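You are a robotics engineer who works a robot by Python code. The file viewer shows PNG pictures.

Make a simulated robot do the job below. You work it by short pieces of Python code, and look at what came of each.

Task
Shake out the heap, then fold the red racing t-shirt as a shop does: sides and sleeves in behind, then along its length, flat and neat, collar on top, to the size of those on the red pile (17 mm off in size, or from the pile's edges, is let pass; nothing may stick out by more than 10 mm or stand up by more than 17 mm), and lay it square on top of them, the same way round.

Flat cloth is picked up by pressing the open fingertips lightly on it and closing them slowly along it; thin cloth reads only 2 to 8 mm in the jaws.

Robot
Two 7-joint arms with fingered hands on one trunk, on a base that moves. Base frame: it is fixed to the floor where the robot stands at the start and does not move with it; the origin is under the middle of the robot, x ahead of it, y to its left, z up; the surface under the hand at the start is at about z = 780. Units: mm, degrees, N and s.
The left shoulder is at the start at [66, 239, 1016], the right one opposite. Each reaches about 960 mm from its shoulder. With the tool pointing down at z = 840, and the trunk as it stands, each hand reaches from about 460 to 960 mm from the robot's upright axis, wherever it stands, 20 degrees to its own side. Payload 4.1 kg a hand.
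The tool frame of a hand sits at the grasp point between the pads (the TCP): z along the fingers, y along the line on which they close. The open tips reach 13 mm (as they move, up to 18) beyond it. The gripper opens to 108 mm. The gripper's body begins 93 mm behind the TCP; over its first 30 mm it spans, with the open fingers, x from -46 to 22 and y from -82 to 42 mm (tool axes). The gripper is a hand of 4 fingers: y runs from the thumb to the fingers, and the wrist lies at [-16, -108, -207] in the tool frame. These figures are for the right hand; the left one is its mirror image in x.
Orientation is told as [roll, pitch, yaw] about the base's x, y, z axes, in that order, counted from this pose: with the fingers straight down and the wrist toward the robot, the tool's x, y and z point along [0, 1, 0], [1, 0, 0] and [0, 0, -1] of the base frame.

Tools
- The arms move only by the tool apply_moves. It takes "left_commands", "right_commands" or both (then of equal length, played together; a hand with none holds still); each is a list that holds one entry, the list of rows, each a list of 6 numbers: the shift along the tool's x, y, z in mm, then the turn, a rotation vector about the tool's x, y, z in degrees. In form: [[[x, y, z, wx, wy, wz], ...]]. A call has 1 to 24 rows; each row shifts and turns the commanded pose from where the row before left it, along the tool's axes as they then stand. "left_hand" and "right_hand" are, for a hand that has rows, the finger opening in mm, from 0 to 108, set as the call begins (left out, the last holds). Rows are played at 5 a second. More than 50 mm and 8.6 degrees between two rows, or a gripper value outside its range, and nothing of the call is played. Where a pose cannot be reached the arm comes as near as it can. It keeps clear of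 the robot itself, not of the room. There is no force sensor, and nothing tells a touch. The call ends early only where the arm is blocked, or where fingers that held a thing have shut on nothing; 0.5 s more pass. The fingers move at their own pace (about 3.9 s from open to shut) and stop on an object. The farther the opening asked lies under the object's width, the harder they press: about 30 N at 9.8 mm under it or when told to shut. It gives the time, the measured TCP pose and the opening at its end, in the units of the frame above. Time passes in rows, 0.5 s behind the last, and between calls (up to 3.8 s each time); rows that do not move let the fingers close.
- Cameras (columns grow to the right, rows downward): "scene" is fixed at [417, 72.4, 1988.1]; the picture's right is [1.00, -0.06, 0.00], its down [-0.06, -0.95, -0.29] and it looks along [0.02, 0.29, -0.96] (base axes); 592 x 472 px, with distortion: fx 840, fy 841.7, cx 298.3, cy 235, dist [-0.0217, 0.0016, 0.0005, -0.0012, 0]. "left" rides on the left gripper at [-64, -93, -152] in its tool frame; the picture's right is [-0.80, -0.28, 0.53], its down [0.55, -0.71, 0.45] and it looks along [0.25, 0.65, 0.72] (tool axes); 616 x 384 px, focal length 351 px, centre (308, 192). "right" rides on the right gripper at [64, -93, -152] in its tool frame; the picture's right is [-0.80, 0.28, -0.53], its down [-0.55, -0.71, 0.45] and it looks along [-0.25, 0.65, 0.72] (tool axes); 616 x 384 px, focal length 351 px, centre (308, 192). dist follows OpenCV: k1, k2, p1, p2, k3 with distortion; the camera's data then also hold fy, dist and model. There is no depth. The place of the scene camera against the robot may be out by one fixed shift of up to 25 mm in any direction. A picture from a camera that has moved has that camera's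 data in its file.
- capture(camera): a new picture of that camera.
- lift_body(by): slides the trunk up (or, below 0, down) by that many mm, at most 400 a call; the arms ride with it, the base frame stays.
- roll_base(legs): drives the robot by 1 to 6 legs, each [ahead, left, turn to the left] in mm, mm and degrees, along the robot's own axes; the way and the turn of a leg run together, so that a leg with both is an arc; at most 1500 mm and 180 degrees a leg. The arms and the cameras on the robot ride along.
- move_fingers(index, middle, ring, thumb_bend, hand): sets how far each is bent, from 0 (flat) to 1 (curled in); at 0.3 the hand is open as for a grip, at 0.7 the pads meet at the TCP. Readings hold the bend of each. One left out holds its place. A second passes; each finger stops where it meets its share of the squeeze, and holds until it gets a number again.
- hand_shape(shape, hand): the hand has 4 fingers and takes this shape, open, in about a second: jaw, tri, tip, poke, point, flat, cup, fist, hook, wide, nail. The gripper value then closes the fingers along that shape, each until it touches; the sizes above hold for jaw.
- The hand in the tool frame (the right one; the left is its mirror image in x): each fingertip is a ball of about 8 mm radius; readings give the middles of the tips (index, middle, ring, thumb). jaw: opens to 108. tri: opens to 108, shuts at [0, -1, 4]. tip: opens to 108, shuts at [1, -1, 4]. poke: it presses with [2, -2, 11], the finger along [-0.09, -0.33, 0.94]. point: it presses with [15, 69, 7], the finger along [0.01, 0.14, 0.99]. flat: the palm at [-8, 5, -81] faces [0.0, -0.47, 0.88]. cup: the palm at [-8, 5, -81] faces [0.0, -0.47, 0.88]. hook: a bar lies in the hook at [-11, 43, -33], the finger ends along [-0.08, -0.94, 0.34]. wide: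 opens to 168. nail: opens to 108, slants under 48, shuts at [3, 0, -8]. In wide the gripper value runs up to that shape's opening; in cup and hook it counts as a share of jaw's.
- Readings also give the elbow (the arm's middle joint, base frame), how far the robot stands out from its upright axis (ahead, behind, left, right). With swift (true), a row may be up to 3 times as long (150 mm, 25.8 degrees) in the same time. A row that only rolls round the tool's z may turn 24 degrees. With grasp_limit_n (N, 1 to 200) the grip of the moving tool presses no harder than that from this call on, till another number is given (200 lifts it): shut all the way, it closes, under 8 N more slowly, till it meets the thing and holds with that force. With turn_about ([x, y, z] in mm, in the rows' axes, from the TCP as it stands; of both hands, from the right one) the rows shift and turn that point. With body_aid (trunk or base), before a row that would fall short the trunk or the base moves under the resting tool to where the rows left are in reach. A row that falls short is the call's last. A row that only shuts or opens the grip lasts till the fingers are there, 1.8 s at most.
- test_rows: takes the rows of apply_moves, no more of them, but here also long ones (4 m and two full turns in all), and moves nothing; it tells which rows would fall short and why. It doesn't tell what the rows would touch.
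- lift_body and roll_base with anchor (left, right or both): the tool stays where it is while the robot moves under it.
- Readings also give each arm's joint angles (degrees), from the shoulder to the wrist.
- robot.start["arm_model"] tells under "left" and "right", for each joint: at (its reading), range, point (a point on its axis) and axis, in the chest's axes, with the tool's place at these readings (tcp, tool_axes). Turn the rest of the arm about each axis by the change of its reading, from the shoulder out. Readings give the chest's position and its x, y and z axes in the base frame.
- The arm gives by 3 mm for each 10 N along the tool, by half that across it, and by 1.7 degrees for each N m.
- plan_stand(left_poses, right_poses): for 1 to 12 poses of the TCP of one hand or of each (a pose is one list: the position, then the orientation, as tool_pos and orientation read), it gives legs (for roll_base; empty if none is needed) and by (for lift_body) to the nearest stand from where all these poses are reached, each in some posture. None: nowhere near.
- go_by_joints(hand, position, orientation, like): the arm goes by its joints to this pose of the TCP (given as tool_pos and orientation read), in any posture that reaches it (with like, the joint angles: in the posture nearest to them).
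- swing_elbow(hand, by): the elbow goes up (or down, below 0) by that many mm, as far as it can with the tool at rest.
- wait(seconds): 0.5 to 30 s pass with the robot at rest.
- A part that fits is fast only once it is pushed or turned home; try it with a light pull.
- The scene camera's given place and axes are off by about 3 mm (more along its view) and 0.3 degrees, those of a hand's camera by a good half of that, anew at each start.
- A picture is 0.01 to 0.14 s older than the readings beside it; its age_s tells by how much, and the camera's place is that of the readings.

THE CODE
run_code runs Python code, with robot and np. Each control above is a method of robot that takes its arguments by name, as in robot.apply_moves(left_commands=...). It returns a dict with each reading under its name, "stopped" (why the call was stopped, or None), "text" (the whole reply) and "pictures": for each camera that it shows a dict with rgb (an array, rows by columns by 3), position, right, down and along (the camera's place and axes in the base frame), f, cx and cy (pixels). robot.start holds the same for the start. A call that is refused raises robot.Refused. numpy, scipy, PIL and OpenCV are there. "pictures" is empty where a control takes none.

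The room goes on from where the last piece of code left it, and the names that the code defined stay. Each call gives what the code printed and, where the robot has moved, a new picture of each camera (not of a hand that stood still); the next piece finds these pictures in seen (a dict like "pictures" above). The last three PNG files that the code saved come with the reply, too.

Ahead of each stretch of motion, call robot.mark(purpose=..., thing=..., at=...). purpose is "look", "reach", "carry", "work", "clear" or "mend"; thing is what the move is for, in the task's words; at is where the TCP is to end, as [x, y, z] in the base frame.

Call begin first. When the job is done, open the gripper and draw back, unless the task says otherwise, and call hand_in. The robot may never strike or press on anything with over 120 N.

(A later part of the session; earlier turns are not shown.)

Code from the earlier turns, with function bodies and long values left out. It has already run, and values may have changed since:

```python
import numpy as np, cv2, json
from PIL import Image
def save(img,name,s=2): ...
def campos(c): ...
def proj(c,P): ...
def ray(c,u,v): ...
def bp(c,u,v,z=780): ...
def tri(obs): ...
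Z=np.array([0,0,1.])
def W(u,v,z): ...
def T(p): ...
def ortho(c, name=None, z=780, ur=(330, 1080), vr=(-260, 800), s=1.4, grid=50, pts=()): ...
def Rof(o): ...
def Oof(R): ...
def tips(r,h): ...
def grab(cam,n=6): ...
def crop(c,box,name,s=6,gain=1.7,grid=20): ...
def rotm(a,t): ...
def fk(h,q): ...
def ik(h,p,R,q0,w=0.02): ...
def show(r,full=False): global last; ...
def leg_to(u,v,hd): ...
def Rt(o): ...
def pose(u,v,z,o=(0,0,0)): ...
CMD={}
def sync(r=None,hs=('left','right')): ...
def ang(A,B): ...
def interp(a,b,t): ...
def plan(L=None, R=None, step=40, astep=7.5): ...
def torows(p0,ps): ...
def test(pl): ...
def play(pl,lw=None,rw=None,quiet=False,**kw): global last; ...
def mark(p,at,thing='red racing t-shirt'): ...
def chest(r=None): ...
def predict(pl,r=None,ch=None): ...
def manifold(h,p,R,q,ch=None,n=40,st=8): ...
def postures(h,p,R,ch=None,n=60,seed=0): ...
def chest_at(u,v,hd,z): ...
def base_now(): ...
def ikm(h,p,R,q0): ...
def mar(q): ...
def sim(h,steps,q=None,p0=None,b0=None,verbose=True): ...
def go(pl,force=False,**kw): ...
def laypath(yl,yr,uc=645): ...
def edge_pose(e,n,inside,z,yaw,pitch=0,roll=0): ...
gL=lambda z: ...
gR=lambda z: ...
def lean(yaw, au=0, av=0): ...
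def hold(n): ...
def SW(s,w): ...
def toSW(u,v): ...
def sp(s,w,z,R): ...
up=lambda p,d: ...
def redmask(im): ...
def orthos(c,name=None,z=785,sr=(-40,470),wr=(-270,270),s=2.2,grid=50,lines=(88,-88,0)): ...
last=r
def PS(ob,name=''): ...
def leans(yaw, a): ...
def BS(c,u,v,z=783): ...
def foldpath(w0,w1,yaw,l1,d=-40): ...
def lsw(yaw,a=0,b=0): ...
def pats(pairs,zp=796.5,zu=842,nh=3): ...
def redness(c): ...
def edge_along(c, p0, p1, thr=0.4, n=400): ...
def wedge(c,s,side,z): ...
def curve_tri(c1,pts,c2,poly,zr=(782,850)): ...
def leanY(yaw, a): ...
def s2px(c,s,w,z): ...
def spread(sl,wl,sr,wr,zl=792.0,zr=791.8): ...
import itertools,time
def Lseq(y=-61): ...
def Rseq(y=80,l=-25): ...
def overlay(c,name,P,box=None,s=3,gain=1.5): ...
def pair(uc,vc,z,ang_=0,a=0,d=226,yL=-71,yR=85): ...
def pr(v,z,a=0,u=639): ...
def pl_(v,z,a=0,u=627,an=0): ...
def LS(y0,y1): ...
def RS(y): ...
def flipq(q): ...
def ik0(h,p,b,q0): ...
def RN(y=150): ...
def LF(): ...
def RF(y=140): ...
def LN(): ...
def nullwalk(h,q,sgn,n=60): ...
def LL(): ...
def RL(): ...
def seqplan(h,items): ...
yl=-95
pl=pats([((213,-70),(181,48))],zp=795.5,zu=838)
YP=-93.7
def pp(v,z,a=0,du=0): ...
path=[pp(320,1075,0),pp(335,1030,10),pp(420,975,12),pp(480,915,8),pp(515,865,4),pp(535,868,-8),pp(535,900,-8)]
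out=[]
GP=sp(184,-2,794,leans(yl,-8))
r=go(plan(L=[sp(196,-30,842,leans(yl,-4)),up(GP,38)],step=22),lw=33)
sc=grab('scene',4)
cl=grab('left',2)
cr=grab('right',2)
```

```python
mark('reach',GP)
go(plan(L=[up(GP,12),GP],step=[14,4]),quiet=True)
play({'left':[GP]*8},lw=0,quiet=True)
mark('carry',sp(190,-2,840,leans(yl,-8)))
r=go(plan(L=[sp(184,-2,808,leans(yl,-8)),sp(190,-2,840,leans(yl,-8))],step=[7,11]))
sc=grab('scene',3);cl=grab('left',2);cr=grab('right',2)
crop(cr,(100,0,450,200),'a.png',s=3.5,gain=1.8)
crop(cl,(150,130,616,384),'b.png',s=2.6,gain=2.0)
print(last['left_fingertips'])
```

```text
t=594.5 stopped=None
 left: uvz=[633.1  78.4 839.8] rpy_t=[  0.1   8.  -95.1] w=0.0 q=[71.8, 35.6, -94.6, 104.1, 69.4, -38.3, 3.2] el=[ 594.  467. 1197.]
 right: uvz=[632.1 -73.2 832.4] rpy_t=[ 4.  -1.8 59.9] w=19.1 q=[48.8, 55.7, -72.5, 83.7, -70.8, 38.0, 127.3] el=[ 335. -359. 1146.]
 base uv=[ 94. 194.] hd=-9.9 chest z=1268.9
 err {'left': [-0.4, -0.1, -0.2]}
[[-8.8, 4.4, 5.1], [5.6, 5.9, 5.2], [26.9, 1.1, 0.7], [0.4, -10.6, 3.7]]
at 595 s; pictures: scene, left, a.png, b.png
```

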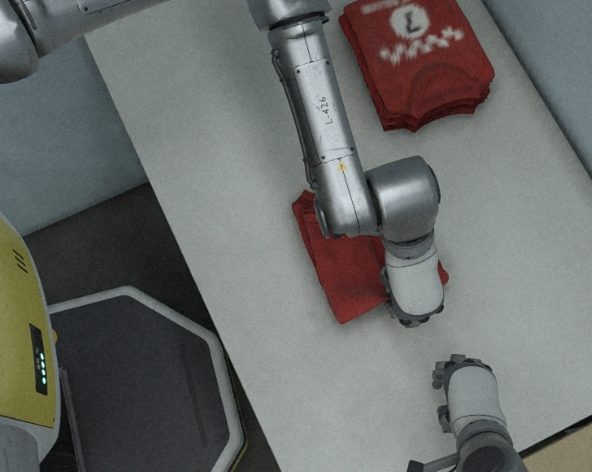

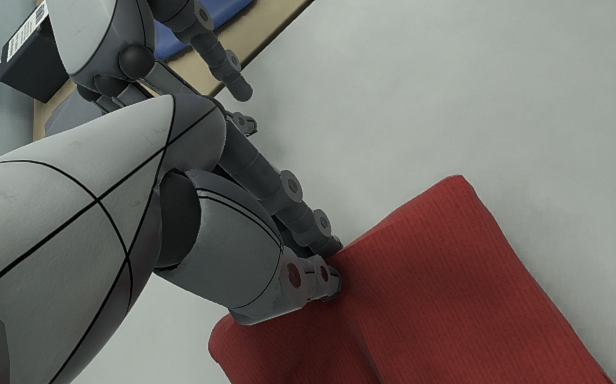

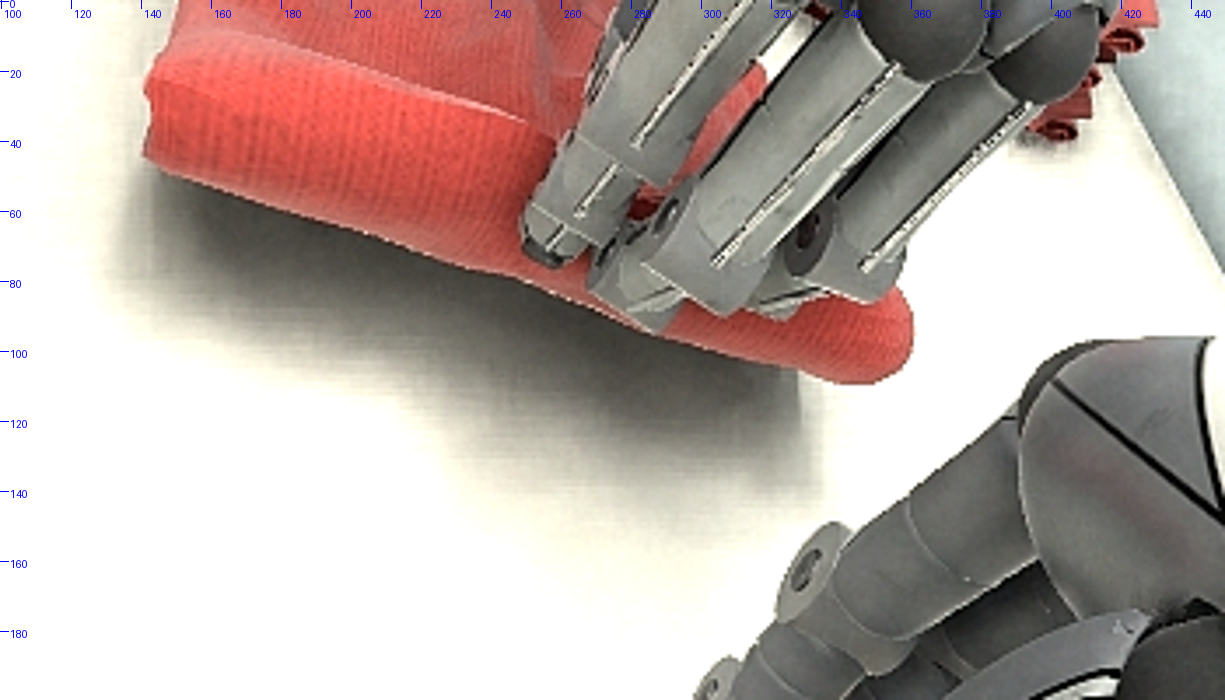

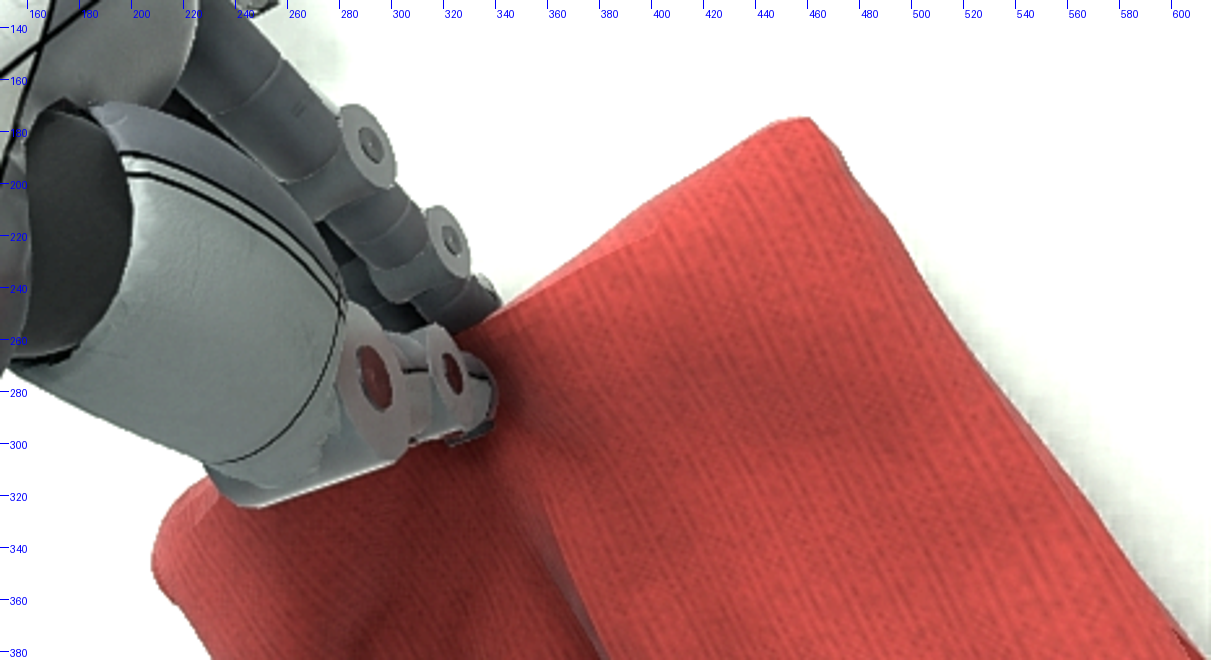

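```python
Lw=[sp(202,-2,885,leans(yl,-8)),sp(232,-2,950,leans(yl,-6)),sp(275,0,1010,leans(yl,-3)),sp(315,8,1060,leans(yl,0)),pose(700,230,1088,lean(YP)),pose(800,270,1092,lean(YP)),pp(290,1090,0)]
pl=plan(L=Lw,step=[14,18,20,20,22,22,12]);predict(pl)
mark('carry',Lw[-1])
r=go(pl)
r=robot.wait(seconds=0.5)
sc=grab('scene',3);cl=grab('left',2);cr=grab('right',2)
Image.fromarray(np.clip(sc['rgb']*1.5,0,255).astype(np.uint8)).resize((1184,944),Image.BICUBIC).save('a.png')
```

```text
left q [ 81.  57. -70.  77. 123. -68. -53.] elbow [ 571.  573. 1317.] vmax 622.0 zmin 1205.0 err 0.0
t=601.8 stopped=None
 left: uvz=[ 841.5  291.  1089.5] rpy_t=[ -0.1   0.  -94. ] w=0.0 q=[81.7, 57.9, -71.4, 77.7, 123.6, -67.0, -53.1] el=[ 568.  578. 1321.]
 right: uvz=[632.3 -72.5 832.6] rpy_t=[ 3.9 -1.7 59.9] w=19.1 q=[48.8, 55.8, -72.6, 83.8, -70.9, 38.0, 127.3] el=[ 335. -360. 1147.]
 base uv=[ 94. 194.] hd=-9.9 chest z=1268.9
 err {'left': [-0.6, 1.0, -0.5]}
at 605 s; pictures: scene, left, a.png
```

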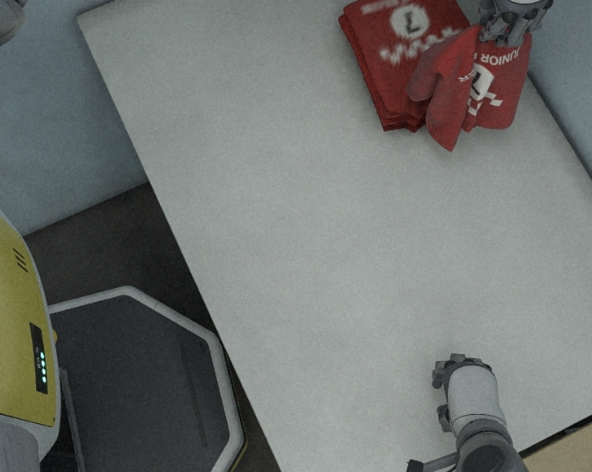

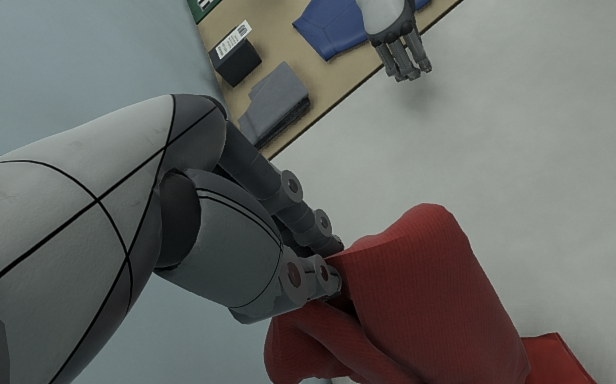

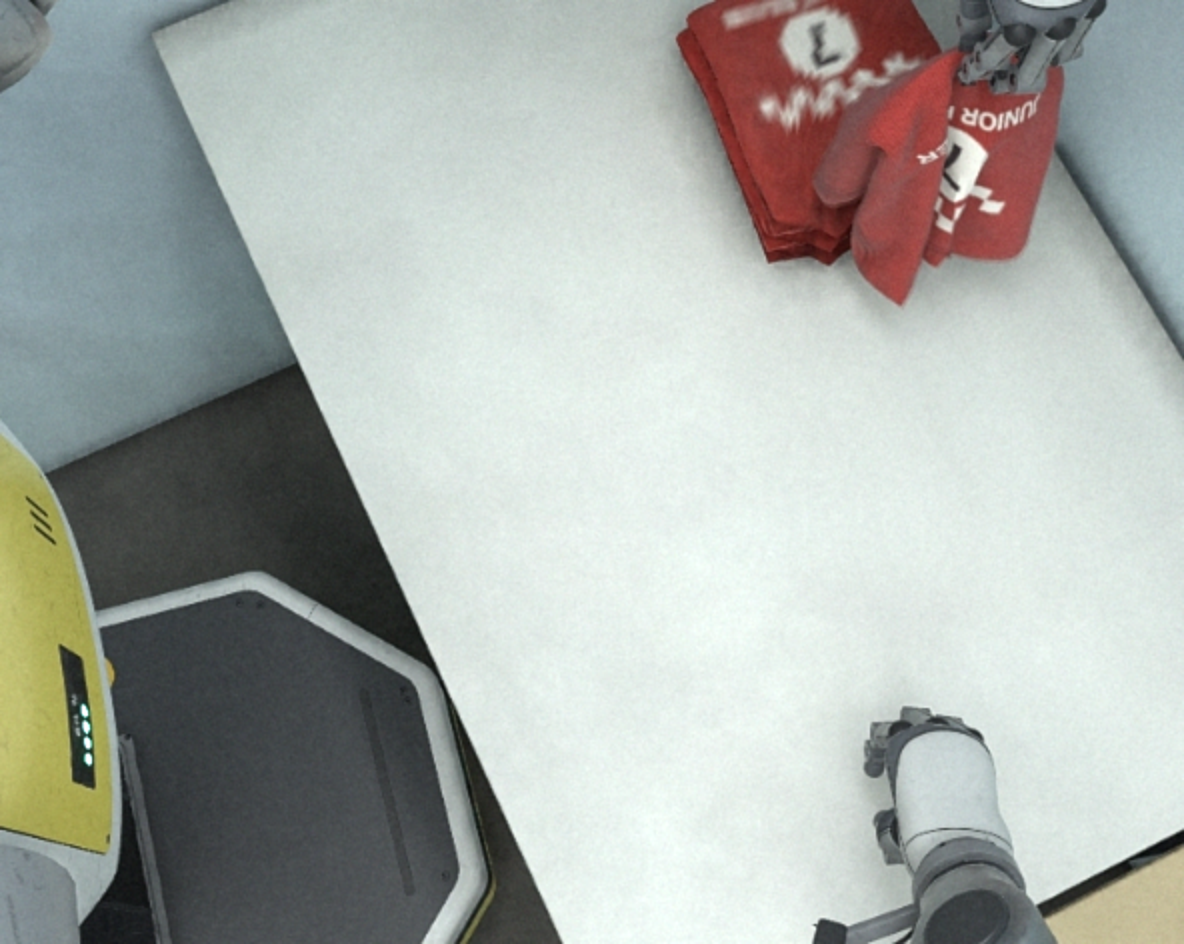

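```python
sc=grab('scene',6);cl=grab('left',3)
crop(sc,(395,0,555,165),'a.png',s=7,gain=2.1,grid=10)
crop(cl,(230,180,616,384),'b.png',s=3.2,gain=2.4,grid=20)
PS([(sc,451,152),(cl,432,204)],'near fold corner')
for nm,c,p in [('nearcorner',sc,(451,152)),('farcorner',sc,(510,127)),('hem near',sc,(412,100)),('tip',sc,(467,132)),('l1',cl,(525,345)),('l2',cl,(268,350))]:
    print(nm,[T(bp(c,*p,z)).round(0)[:2].tolist() for z in (1060,1020,960,900,860)])
```

```text
near fold corner [335.1 123. ] [770.7 212.2 936.5] [[-3.2, 0.2], [-4.8, 0.7]]
nearcorner [[731.0, 175.0], [745.0, 186.0], [767.0, 204.0], [788.0, 221.0], [802.0, 233.0]]
farcorner [[811.0, 173.0], [829.0, 184.0], [855.0, 202.0], [882.0, 219.0], [900.0, 230.0]]
hem near [[720.0, 255.0], [734.0, 270.0], [755.0, 293.0], [776.0, 316.0], [789.0, 331.0]]
tip [[761.0, 189.0], [776.0, 201.0], [800.0, 220.0], [823.0, 238.0], [838.0, 251.0]]
l1 [[782.0, 363.0], [781.0, 358.0], [780.0, 350.0], [779.0, 342.0], [779.0, 337.0]]
l2 [[902.0, 302.0], [928.0, 283.0], [967.0, 255.0], [1006.0, 227.0], [1032.0, 208.0]]
at 605 s; pictures: a.png, b.png
```

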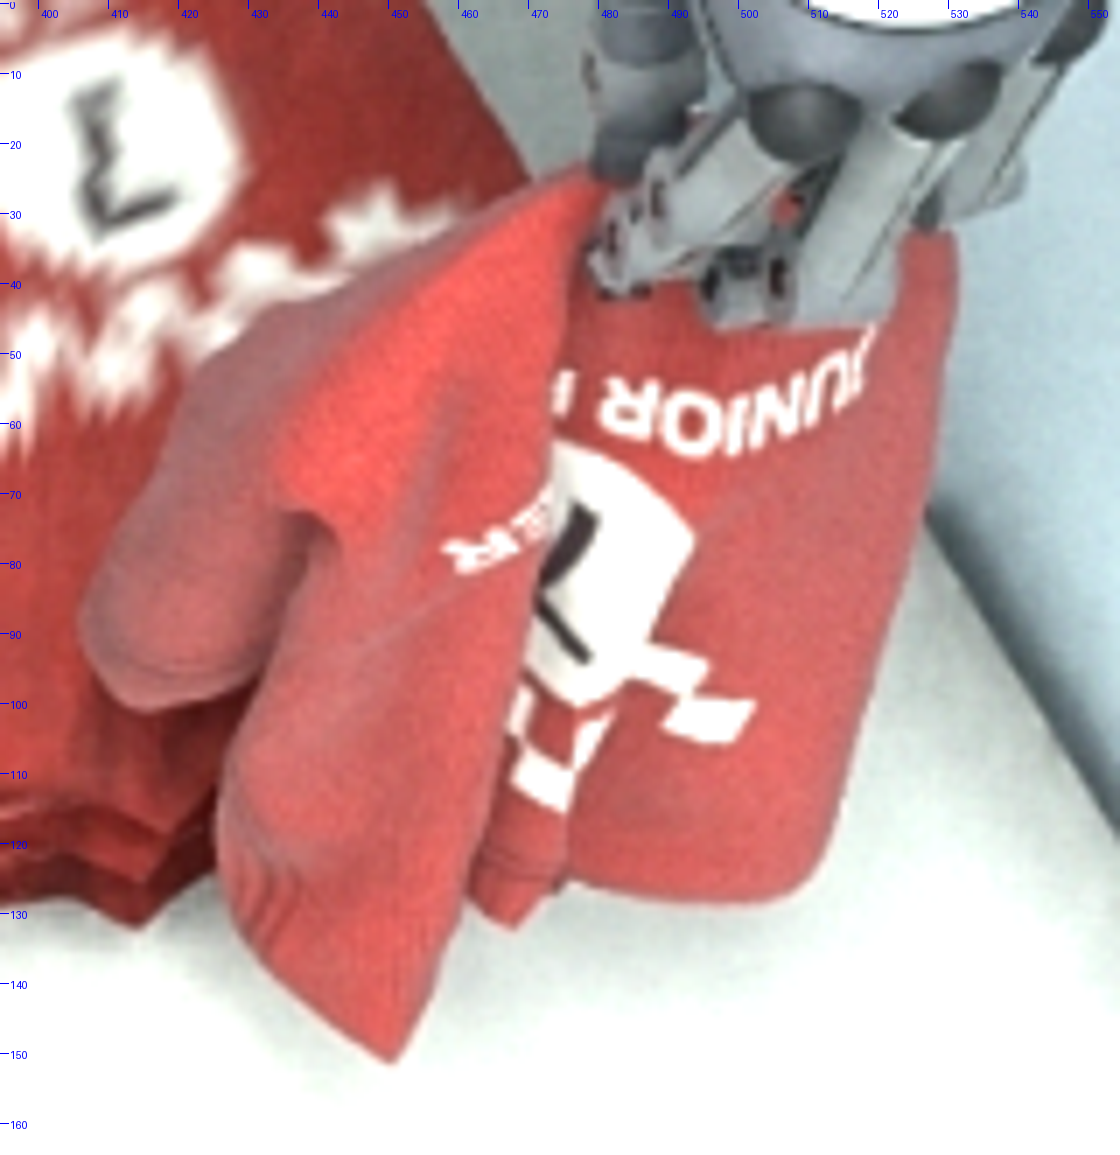

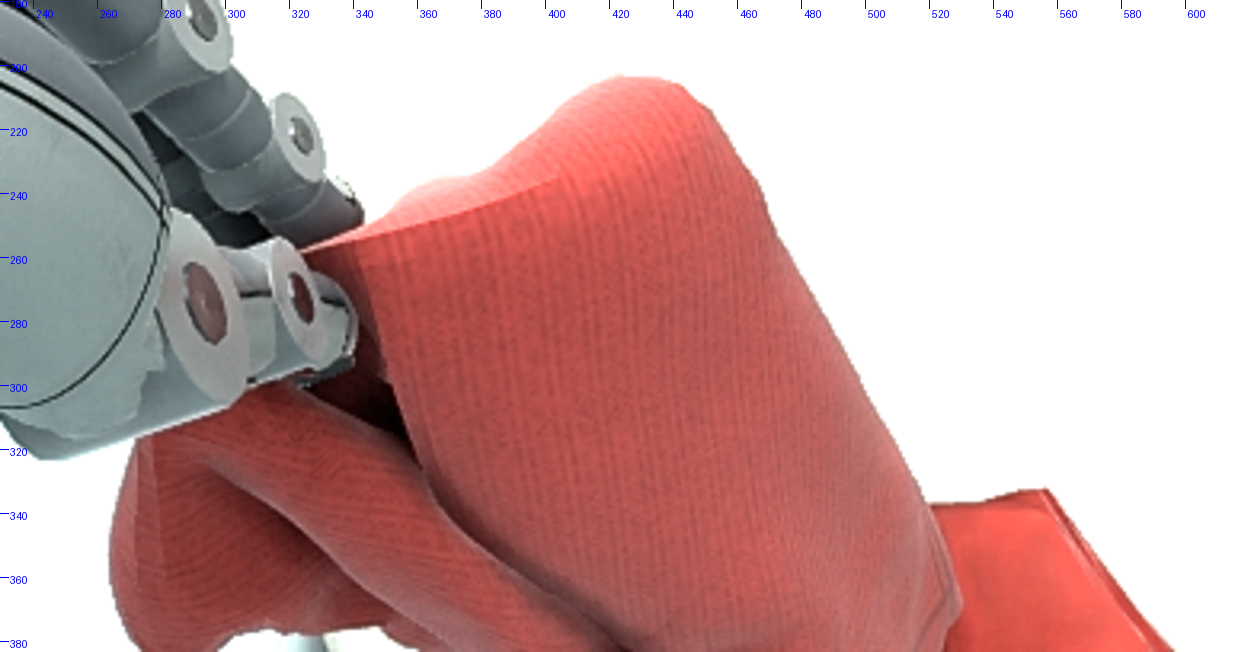

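```python
sync(None,['left'])
S=[(150,1075,6),(10,1045,14),(5,1015,16),(50,988,18),(122,935,20),(185,878,22),(226,835,22),(252,816,22)]
Lw=[pp(v,z,a) for v,z,a in S]
_=sim('left',[(p,None) for p in Lw])
print(robot.test_rows(left_commands=[torows(CMD['left'],Lw)])['text'])
```

```text
l [ 833.  150. 1075.] q [ 83.  45. -72.  74. 121. -58. -47.] el [ 596.  500. 1300.] vmax 556 marg 41 err 0.0
  l [ 824.   10. 1045.] q [ 82.  29. -70.  64. 120. -49. -48.] el [ 607.  405. 1262.] vmax 479 marg 43 err 0.0
  l [ 824.    5. 1015.] q [ 79.  28. -69.  62. 120. -47. -51.] el [ 604.  401. 1238.] vmax 401 marg 44 err 0.0
  l [827.  50. 988.] q [ 73.  32. -67.  65. 122. -47. -56.] el [ 599.  441. 1216.] vmax 441 marg 42 err 0.0
  l [831. 122. 935.] q [ 66.  36. -62.  64. 125. -50. -67.] el [ 584.  486. 1179.] vmax 486 marg 39 err 0.0
  l [835. 185. 878.] q [ 59.  37. -57.  57. 128. -56. -80.] el [ 568.  504. 1142.] vmax 504 marg 36 err 0.0
  l [838. 226. 835.] q [ 56.  34. -54.  47. 128. -62. -89.] el [ 561.  497. 1123.] vmax 497 marg 36 err 0.0
  l [840. 252. 816.] q [ 56.  33. -52.  39. 128. -66. -94.] el [ 560.  489. 1116.] vmax 489 marg 36 err 0.0
every row is in reach
left fingertips at the last pose, as now bent (base frame): [[678.0, 539.0, 813.0], [694.0, 542.0, 814.0], [712.0, 555.0, 817.0], [683.0, 555.0, 808.0]]
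at 605 s; pictures: scene
```

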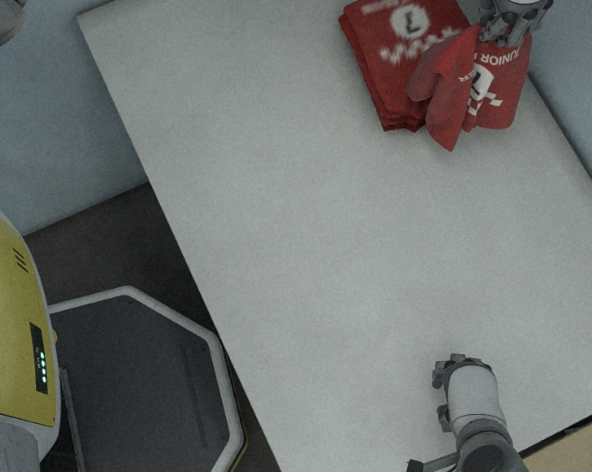

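```python
S=[(150,1075,6),(5,1048,14),(-6,1018,16),(36,990,17),(108,937,17)]
Lw=[pp(v,z,a) for v,z,a in S]
mark('mend',pp(235,816,12))
r=go(plan(L=Lw,step=[24,22,10,12,14]))
sc=grab('scene',4);cl=grab('left',2);cr=grab('right',2)
crop(sc,(430,110,592,350),'a.png',s=5,gain=2.0,grid=20)
```

```text
t=613.0 stopped=None
 left: uvz=[831.5 106.9 937.4] rpy_t=[  1.2 -17.  -93.7] w=0.0 q=[68.5, 37.3, -66.3, 68.6, 122.1, -47.5, -60.8] el=[ 591.  484. 1189.]
 right: uvz=[632.3 -73.1 832.4] rpy_t=[ 4.  -1.8 59.9] w=19.1 q=[49.2, 56.3, -72.5, 84.5, -71.0, 38.2, 128.0] el=[ 335. -361. 1144.]
 base uv=[ 94. 194.] hd=-9.9 chest z=1262.6
 err {'left': [1.2, -1.1, 0.4]}
at 613 s; pictures: scene, left, a.png
```

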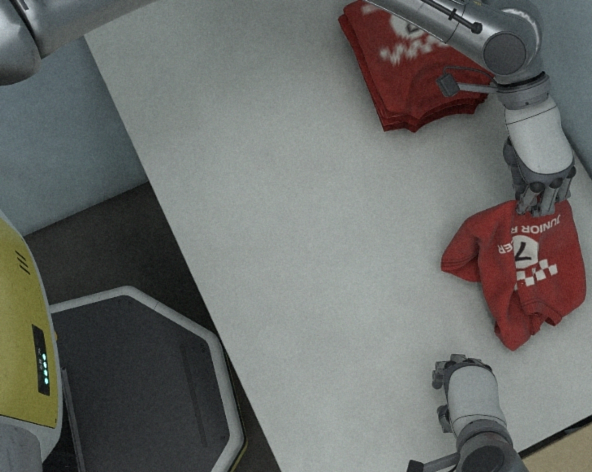

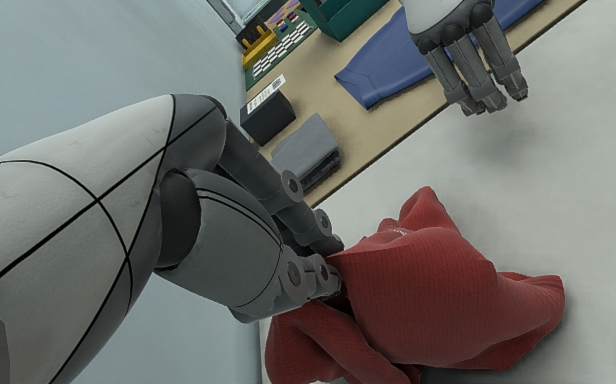

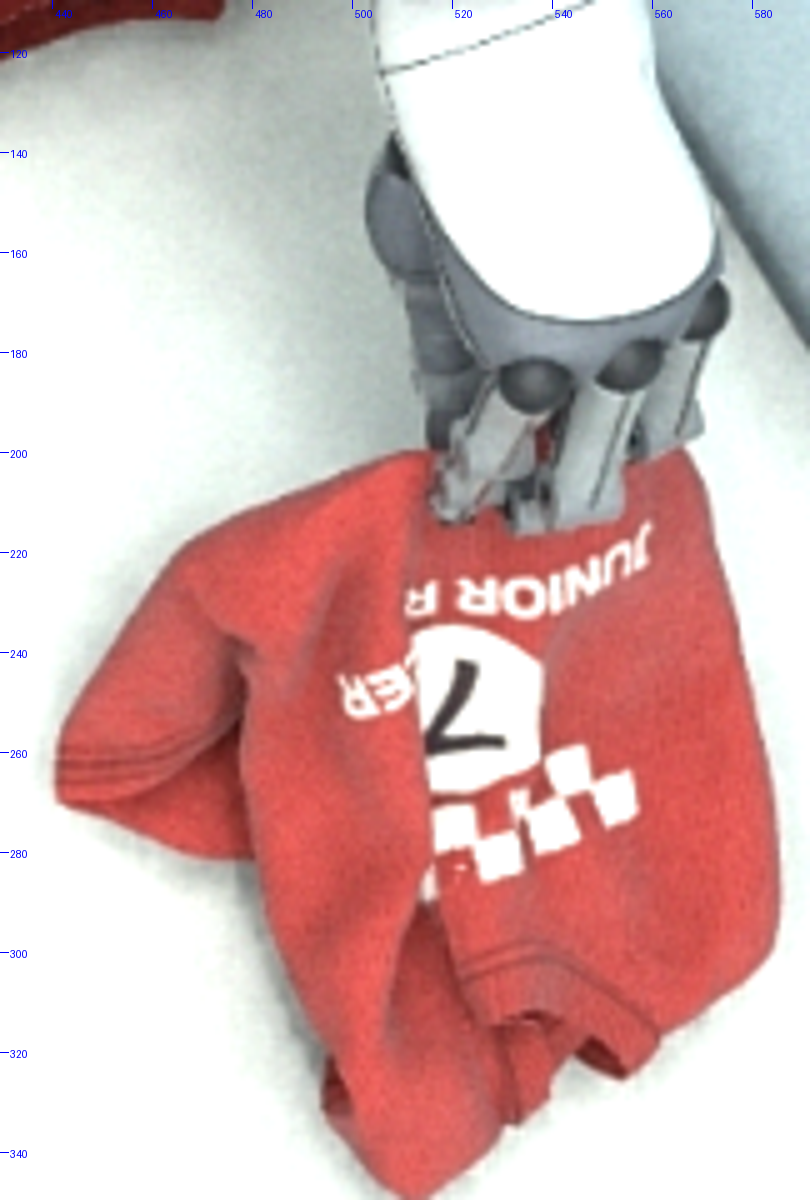

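```python
Image.fromarray(np.clip(np.vstack([cr['rgb']*1.4,cl['rgb']*2.0]),0,255).astype(np.uint8)).resize((1232,1536),Image.BICUBIC).save('b.png')
PS([(sc,441,266),(cl,562,285)],'flap tip')
PS([(sc,512,349),(cl,427,187)],'near shoulder')
PS([(sc,465,222),(cl,470,372)],'?')
for p in [(441,266),(470,281),(512,349),(583,300),(553,324),(478,238)]:
    print(p,[T(bp(sc,*p,z)).round(0)[:2].tolist() for z in (783,820,860,900)])
```

```text
flap tip [219.7  88.6] [726.3 100.2 789.6] [[-0.5, -0.0], [-1.4, -0.1]]
near shoulder [ 70.4 129.1] [753.7 -52.1 800.7] [[-3.0, 0.5], [-4.1, 0.9]]
? [262.3 154.2] [795.4 136.9 815.7] [[7.9, -1.9], [20.3, -2.3]]
(441, 266) [[729.0, 101.0], [719.0, 95.0], [708.0, 88.0], [697.0, 82.0]]
(470, 281) [[757.0, 62.0], [746.0, 57.0], [734.0, 52.0], [722.0, 47.0]]
(512, 349) [[763.0, -53.0], [752.0, -54.0], [740.0, -56.0], [728.0, -57.0]]
(583, 300) [[894.0, -35.0], [879.0, -37.0], [862.0, -39.0], [846.0, -41.0]]
(553, 324) [[836.0, -47.0], [822.0, -48.0], [808.0, -50.0], [793.0, -52.0]]
(478, 238) [[800.0, 115.0], [788.0, 109.0], [774.0, 102.0], [761.0, 95.0]]
at 613 s; pictures: b.png
```

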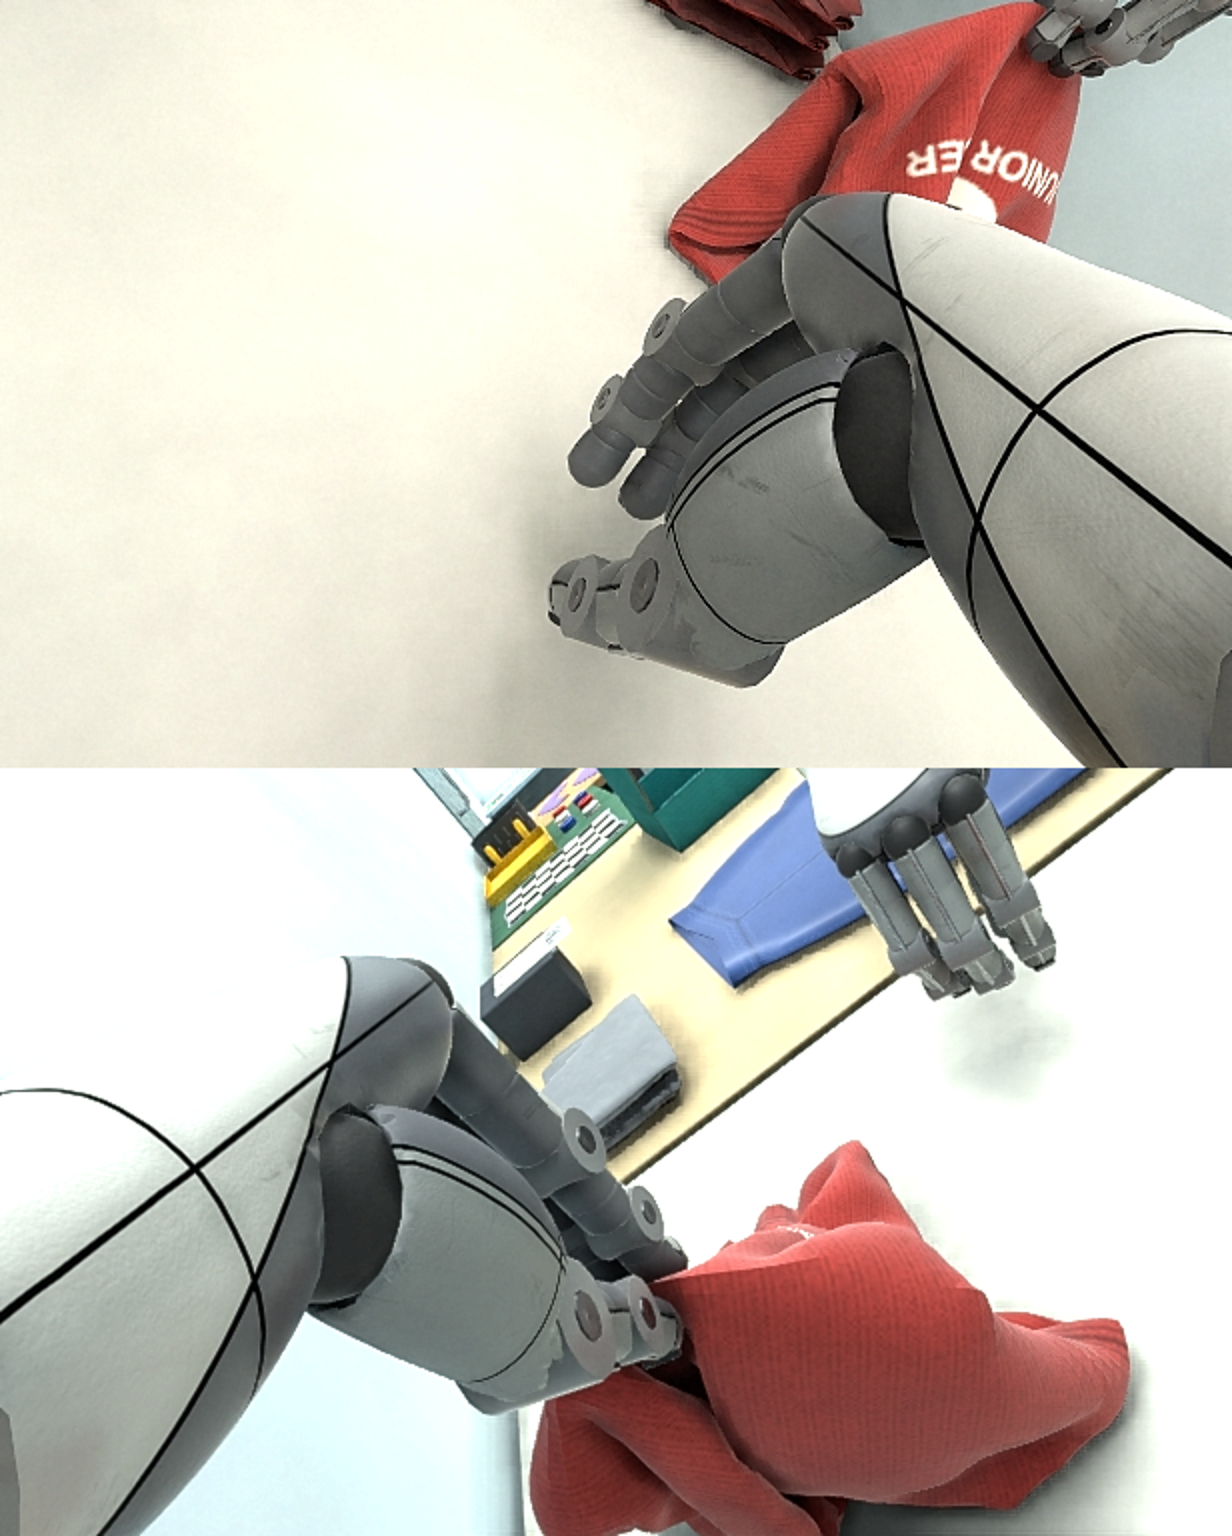

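```python
S=[(170,882,16),(208,840,14),(222,822,13),(236,814,12)]
Lw=[pp(v,z,a) for v,z,a in S]
mark('mend',Lw[-1])
r=go(plan(L=Lw,step=[14,14,10,7]))
sc=grab('scene',4);cl=grab('left',2);cr=grab('right',2)
ortho(sc,'a.png',z=795,ur=(660,1000),vr=(-40,340),s=3,grid=25)
crop(cr,(240,0,560,200),'b.png',s=3.8,gain=1.7)
crop(cl,(230,100,616,384),'c.png',s=3.2,gain=2.2)
```

```text
t=617.0 stopped=None
 left: uvz=[840.1 235.1 814.2] rpy_t=[  1.  -12.3 -93.5] w=0.0 q=[58.6, 37.6, -63.2, 54.8, 123.2, -55.4, -79.4] el=[ 567.  509. 1133.]
 right: uvz=[632.3 -72.8 832.5] rpy_t=[ 3.9 -1.7 59.9] w=19.1 q=[49.2, 56.3, -72.5, 84.5, -70.9, 38.2, 128.0] el=[ 335. -361. 1144.]
 base uv=[ 94. 194.] hd=-9.9 chest z=1262.8
 err {'left': [1.5, -0.9, 0.2]}
at 617 s; pictures: scene, left, a.png, b.png, c.png
```

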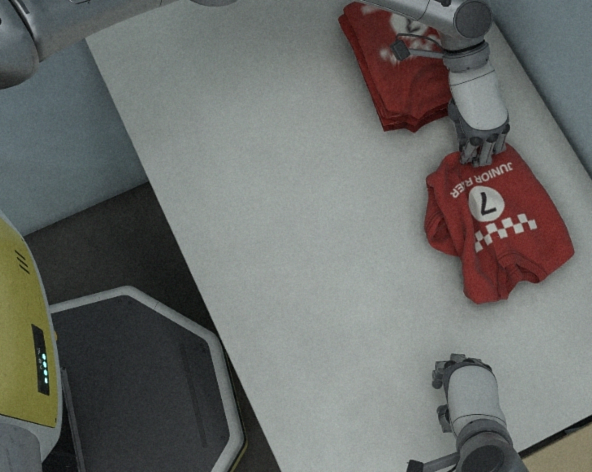

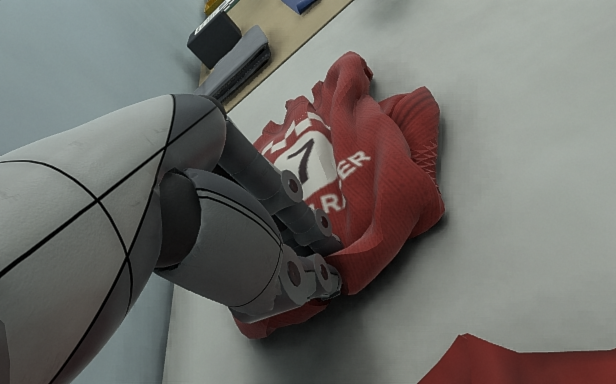

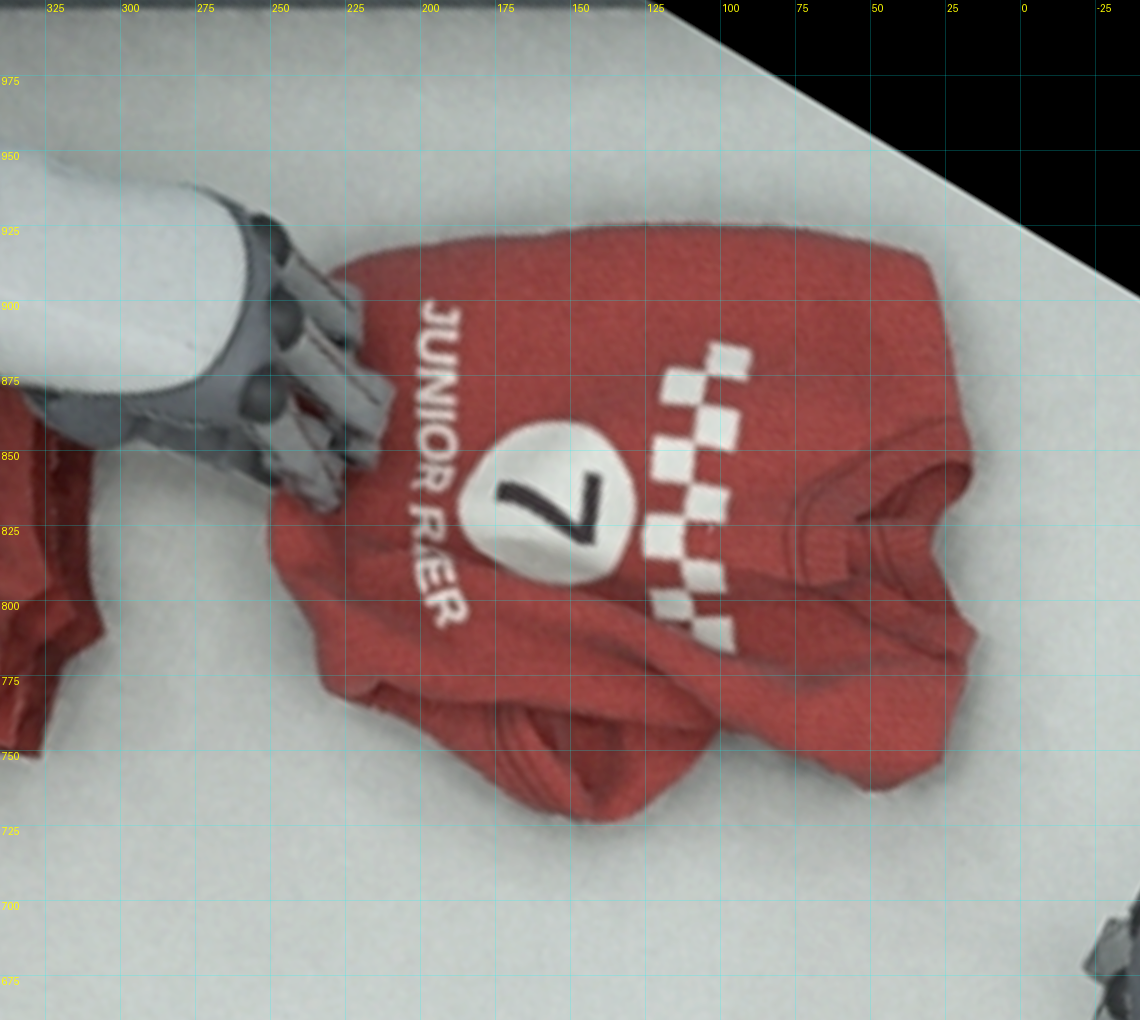

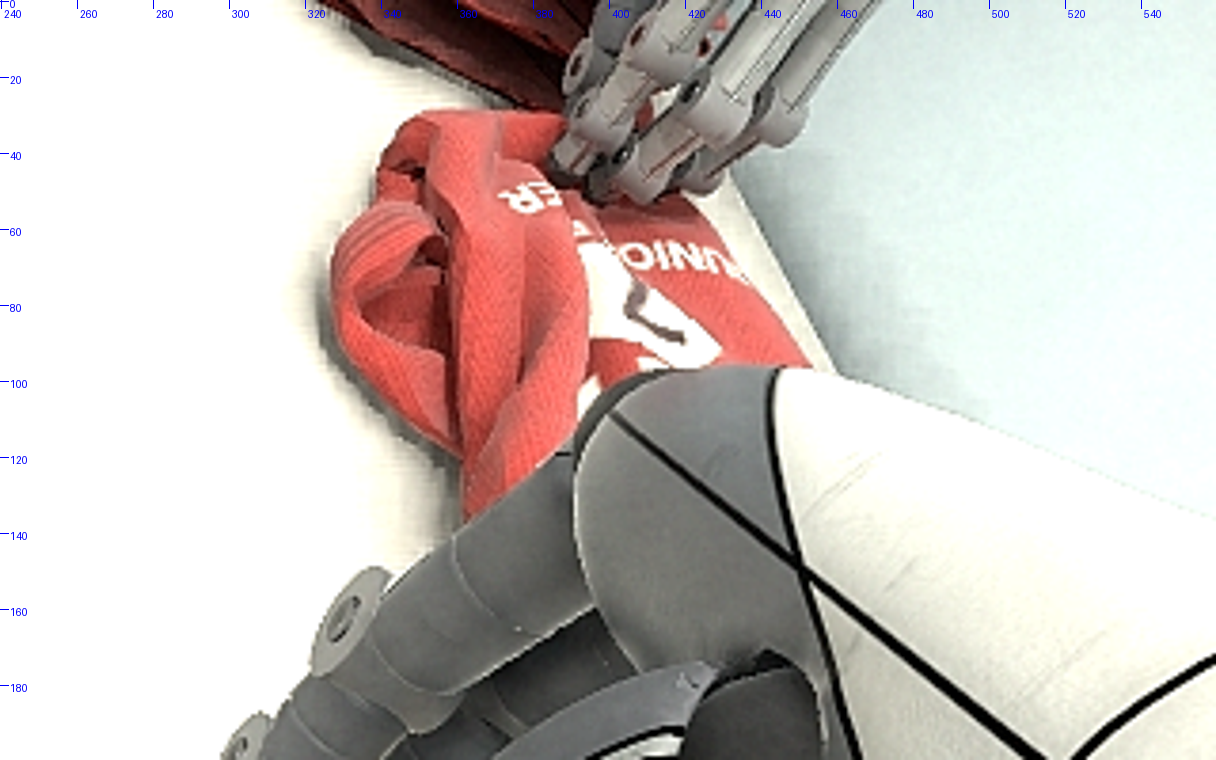

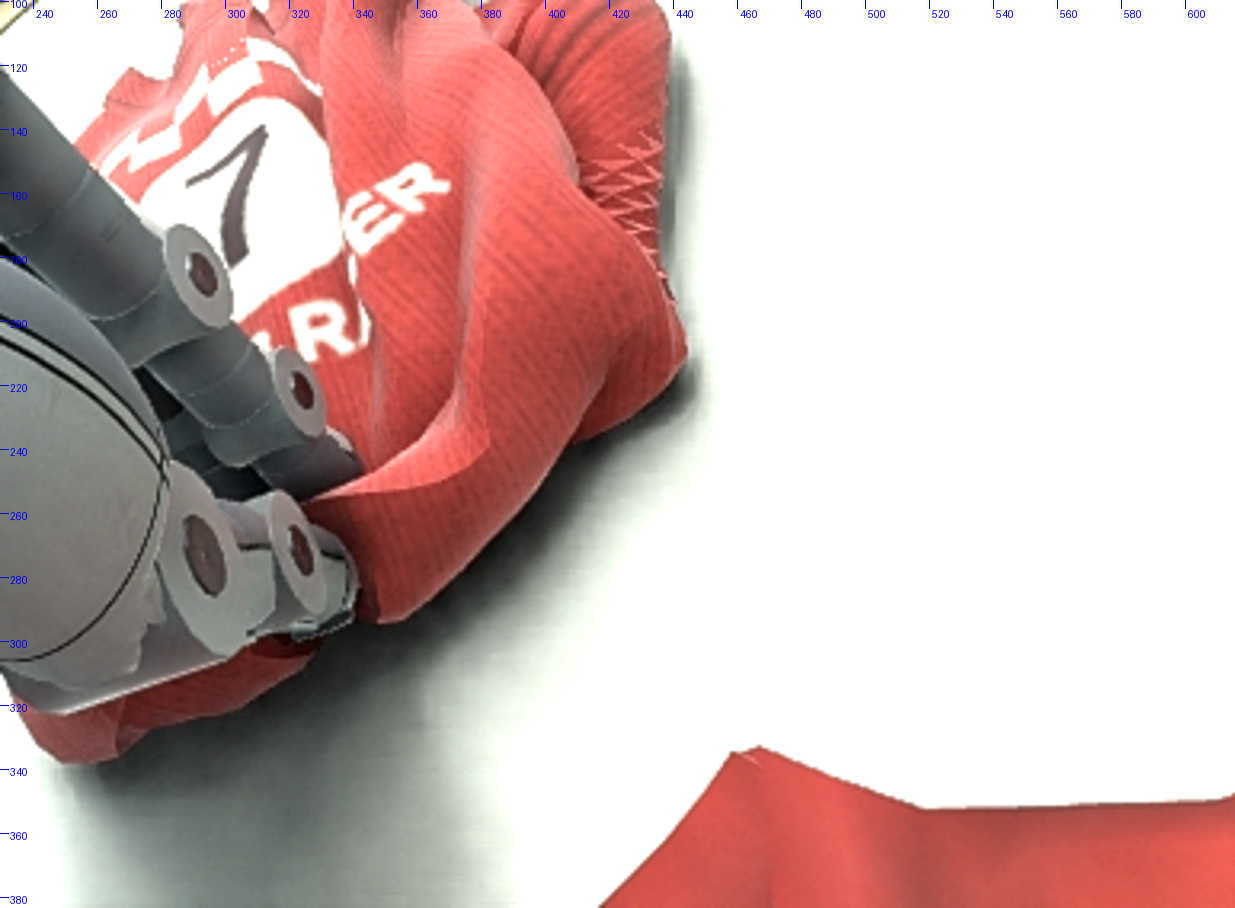

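```python
def two(v,z,a,rollL=0,rollR=0,d=70):
    uc=843+(v-305)*0.0647
    return pose(uc-d,v+d*0.0647,z,lean(YP,rollL,a)),pose(uc+d,v-d*0.0647,z,lean(YP+180,rollR,a))
T5=[(525,1085,0),(525,1050,-3),(470,1010,-10),(400,950,-18),(345,890,-24),(325,868,-26),(295,868,5)]
out=[]
for b in itertools.product((110,),(180,230,280),(10,20,30),(1200,1268)):
  for rl,rr in [(0,-10),(-10,-22)]:
    P=[two(v,z,a,rl,rr) for v,z,a in T5]
    c,A=chest_at(*b)
    ql,e1=ik('left',A.T@(P[-2][0][0]-c),A.T@P[-2][0][1],np.array([80,20,-95,70,90,-40,-25.]))
    qr,e2=ik('right',A.T@(P[-2][1][0]-c),A.T@P[-2][1][1],np.array([60,40,-70,55,-70,45,120.]))
    q1,r1=sim('left',[(p[0],None) for p in P[::-1][1:]],q=ql,p0=P[-2][0],b0=b,verbose=False)
    q2,r2=sim('right',[(p[1],None) for p in P[::-1][1:]],q=qr,p0=P[-2][1],b0=b,verbose=False)
    r1=np.array(r1);r2=np.array(r2)
    print(b,rl,rr,'L err',r1[:,0].max().round(),'v',r1[:,1].max().round(),'m',r1[:,2].min().round(),q1.round(),'| R err',r2[:,0].max().round(),'m',r2[:,2].min().round(),q2.round())
```

```text
(110, 180, 10, 1200) 0 -10 L err 0.0 v 649.0 m 25.0 [ 89.  48. -69.  55. 129. -90. -75.] | R err 63.0 m 0.0 [ 103.    2. -147.   15.   19.   50.  109.]
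(110, 180, 10, 1200) -10 -22 L err 0.0 v 686.0 m 35.0 [ 88.  56. -71.  70. 129. -77. -76.] | R err 36.0 m 0.0 [ 103.    1. -147.   14.   15.   44.  106.]
(110, 180, 10, 1268) 0 -10 L err 0.0 v 652.0 m 30.0 [ 83.  47. -70.  57. 128. -85. -77.] | R err 61.0 m 0.0 [  98.    1. -147.   15.   20.   46.  106.]
(110, 180, 10, 1268) -10 -22 L err 0.0 v 690.0 m 37.0 [ 82.  55. -72.  72. 127. -72. -79.] | R err 34.0 m 0.0 [  98.   -1. -147.   14.   16.   39.  103.]
(110, 180, 20, 1200) 0 -10 L err 0.0 v 585.0 m 11.0 [  94.   20.  -46.   21.  104. -104.  -87.] | R err 28.0 m 0.0 [ 100.   12. -147.   14.   16.   55.  111.]
(110, 180, 20, 1200) -10 -22 L err 0.0 v 646.0 m 32.0 [ 91.  37. -67.  53. 125. -83. -81.] | R err 1.0 m 3.0 [ 100.   11. -144.   12.    8.   49.  109.]
(110, 180, 20, 1268) 0 -10 L err 0.0 v 582.0 m 20.0 [ 89.  22. -63.  27. 119. -95. -88.] | R err 26.0 m 0.0 [  95.   11. -147.   14.   17.   51.  108.]
(110, 180, 20, 1268) -10 -22 L err 0.0 v 648.0 m 34.0 [ 86.  36. -68.  56. 123. -78. -83.] | R err 1.0 m 4.0 [  92.    9. -125.    8.  -13.   47.  108.]
(110, 180, 30, 1200) 0 -10 L err 34.0 v 532.0 m 6.0 [  95.    8.  -33.   21.   91. -103.  -87.] | R err 0.0 m 6.0 [ 91.  23. -66.   8. -69.  65. 118.]
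(110, 180, 30, 1200) -10 -22 L err 6.0 v 573.0 m 17.0 [ 95.   9. -33.  21.  91. -98. -93.] | R err 0.0 m 34.0 [ 87.  34. -66.  36. -84.  53. 133.]
(110, 180, 30, 1268) 0 -10 L err 31.0 v 532.0 m 5.0 [ 91.   6. -36.  21.  91. -99. -90.] | R err 0.0 m 11.0 [ 85.  24. -67.  13. -70.  59. 118.]
(110, 180, 30, 1268) -10 -22 L err 4.0 v 569.0 m 14.0 [ 90.   7. -36.  21.  91. -94. -96.] | R err 0.0 m 35.0 [ 82.  33. -67.  37. -85.  48. 132.]
(110, 230, 10, 1200) 0 -10 L err 0.0 v 691.0 m 30.0 [ 89.  47. -69.  62. 129. -85. -69.] | R err 41.0 m 0.0 [ 102.    6. -147.   14.   19.   54.  107.]
(110, 230, 10, 1200) -10 -22 L err 0.0 v 726.0 m 37.0 [ 88.  54. -71.  75. 127. -73. -70.] | R err 12.0 m 0.0 [ 102.    4. -147.   14.   15.   48.  103.]
(110, 230, 10, 1268) 0 -10 L err 0.0 v 696.0 m 35.0 [ 84.  46. -70.  64. 127. -80. -71.] | R err 39.0 m 0.0 [  97.    4. -147.   15.   20.   50.  104.]
(110, 230, 10, 1268) -10 -22 L err 0.0 v 730.0 m 39.0 [ 83.  53. -72.  77. 125. -67. -72.] | R err 11.0 m 0.0 [  97.    2. -147.   14.   16.   43.  100.]
(110, 230, 20, 1200) 0 -10 L err 0.0 v 631.0 m 21.0 [ 94.  26. -63.  39. 123. -94. -77.] | R err 7.0 m 0.0 [  99.   16. -147.   13.   16.   59.  108.]
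(110, 230, 20, 1200) -10 -22 L err 0.0 v 688.0 m 32.0 [ 91.  36. -67.  60. 124. -79. -74.] | R err 0.0 m 26.0 [ 90.  23. -68.  28. -78.  54. 124.]
(110, 230, 20, 1268) 0 -10 L err 0.0 v 634.0 m 17.0 [ 88.  25. -64.  42. 120. -89. -78.] | R err 4.0 m 0.0 [  94.   14. -147.   14.   17.   55.  105.]
(110, 230, 20, 1268) -10 -22 L err 0.0 v 692.0 m 28.0 [ 86.  35. -69.  62. 122. -74. -76.] | R err 0.0 m 28.0 [ 85.  22. -69.  30. -78.  48. 123.]
(110, 230, 30, 1200) 0 -10 L err 24.0 v 558.0 m 3.0 [  96.    4.  -32.   21.   91. -101.  -84.] | R err 0.0 m 29.0 [ 86.  37. -65.  31. -73.  63. 128.]
(110, 230, 30, 1200) -10 -22 L err 0.0 v 611.0 m 14.0 [ 97.  12. -60.  31. 118. -89. -86.] | R err 0.0 m 36.0 [ 83.  42. -63.  48. -87.  54. 136.]
(110, 230, 30, 1268) 0 -10 L err 28.0 v 558.0 m 2.0 [ 92.   3. -35.  21.  91. -97. -87.] | R err 0.0 m 31.0 [ 81.  36. -66.  33. -73.  58. 126.]
(110, 230, 30, 1268) -10 -22 L err 0.0 v 614.0 m 5.0 [ 91.  13. -62.  36. 116. -84. -87.] | R err 0.0 m 36.0 [ 78.  41. -65.  49. -88.  49. 136.]
(110, 280, 10, 1200) 0 -10 L err 0.0 v 729.0 m 33.0 [ 89.  45. -68.  66. 127. -82. -63.] | R err 22.0 m 0.0 [ 101.    9. -147.   14.   19.   59.  105.]
(110, 280, 10, 1200) -10 -22 L err 0.0 v 762.0 m 39.0 [ 89.  51. -71.  79. 125. -69. -64.] | R err 0.0 m 12.0 [ 94.  10. -68.  14. -70.  56. 111.]
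(110, 280, 10, 1268) 0 -10 L err 0.0 v 733.0 m 32.0 [ 84.  44. -69.  68. 125. -77. -66.] | R err 19.0 m 0.0 [  96.    7. -147.   14.   20.   54.  101.]
(110, 280, 10, 1268) -10 -22 L err 0.0 v 766.0 m 38.0 [ 84.  50. -73.  81. 122. -64. -66.] | R err 0.0 m 14.0 [ 89.  10. -70.  16. -70.  50. 110.]
(110, 280, 20, 1200) 0 -10 L err 0.0 v 673.0 m 16.0 [ 93.  25. -62.  46. 122. -90. -70.] | R err 0.0 m 17.0 [ 90.  24. -68.  19. -68.  65. 118.]
(110, 280, 20, 1200) -10 -22 L err 0.0 v 725.0 m 26.0 [ 91.  34. -66.  65. 122. -75. -69.] | R err 0.0 m 39.0 [ 87.  32. -67.  41. -80.  54. 128.]
(110, 280, 20, 1268) 0 -10 L err 18.0 v 540.0 m 0.0 [  98.    4. -108.    2.  164.  -98.  -94.] | R err 0.0 m 20.0 [ 85.  24. -68.  22. -68.  60. 117.]
(110, 280, 20, 1268) -10 -22 L err 0.0 v 729.0 m 21.0 [ 87.  33. -69.  66. 120. -71. -71.] | R err 0.0 m 40.0 [ 82.  31. -69.  42. -81.  48. 128.]
(110, 280, 30, 1200) 0 -10 L err 26.0 v 583.0 m 0.0 [  98.    1.  -32.   21.   91. -100.  -81.] | R err 0.0 m 41.0 [ 82.  45. -63.  43. -75.  63. 131.]
(110, 280, 30, 1200) -10 -22 L err 0.0 v 658.0 m 5.0 [ 96.  13. -60.  41. 118. -84. -78.] | R err 0.0 m 34.0 [ 79.  49. -60.  57. -89.  56. 138.]
(110, 280, 30, 1268) 0 -10 L err 37.0 v 583.0 m 0.0 [ 93.  -1. -35.  21.  91. -96. -84.] | R err 0.0 m 42.0 [ 77.  44. -64.  44. -75.  58. 129.]
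(110, 280, 30, 1268) -10 -22 L err 8.0 v 662.0 m 0.0 [ 90.  12. -61.  45. 114. -80. -79.] | R err 0.0 m 35.0 [ 74.  48. -61.  58. -90.  50. 137.]
at 617 s; pictures: none, as the robot has not moved
```

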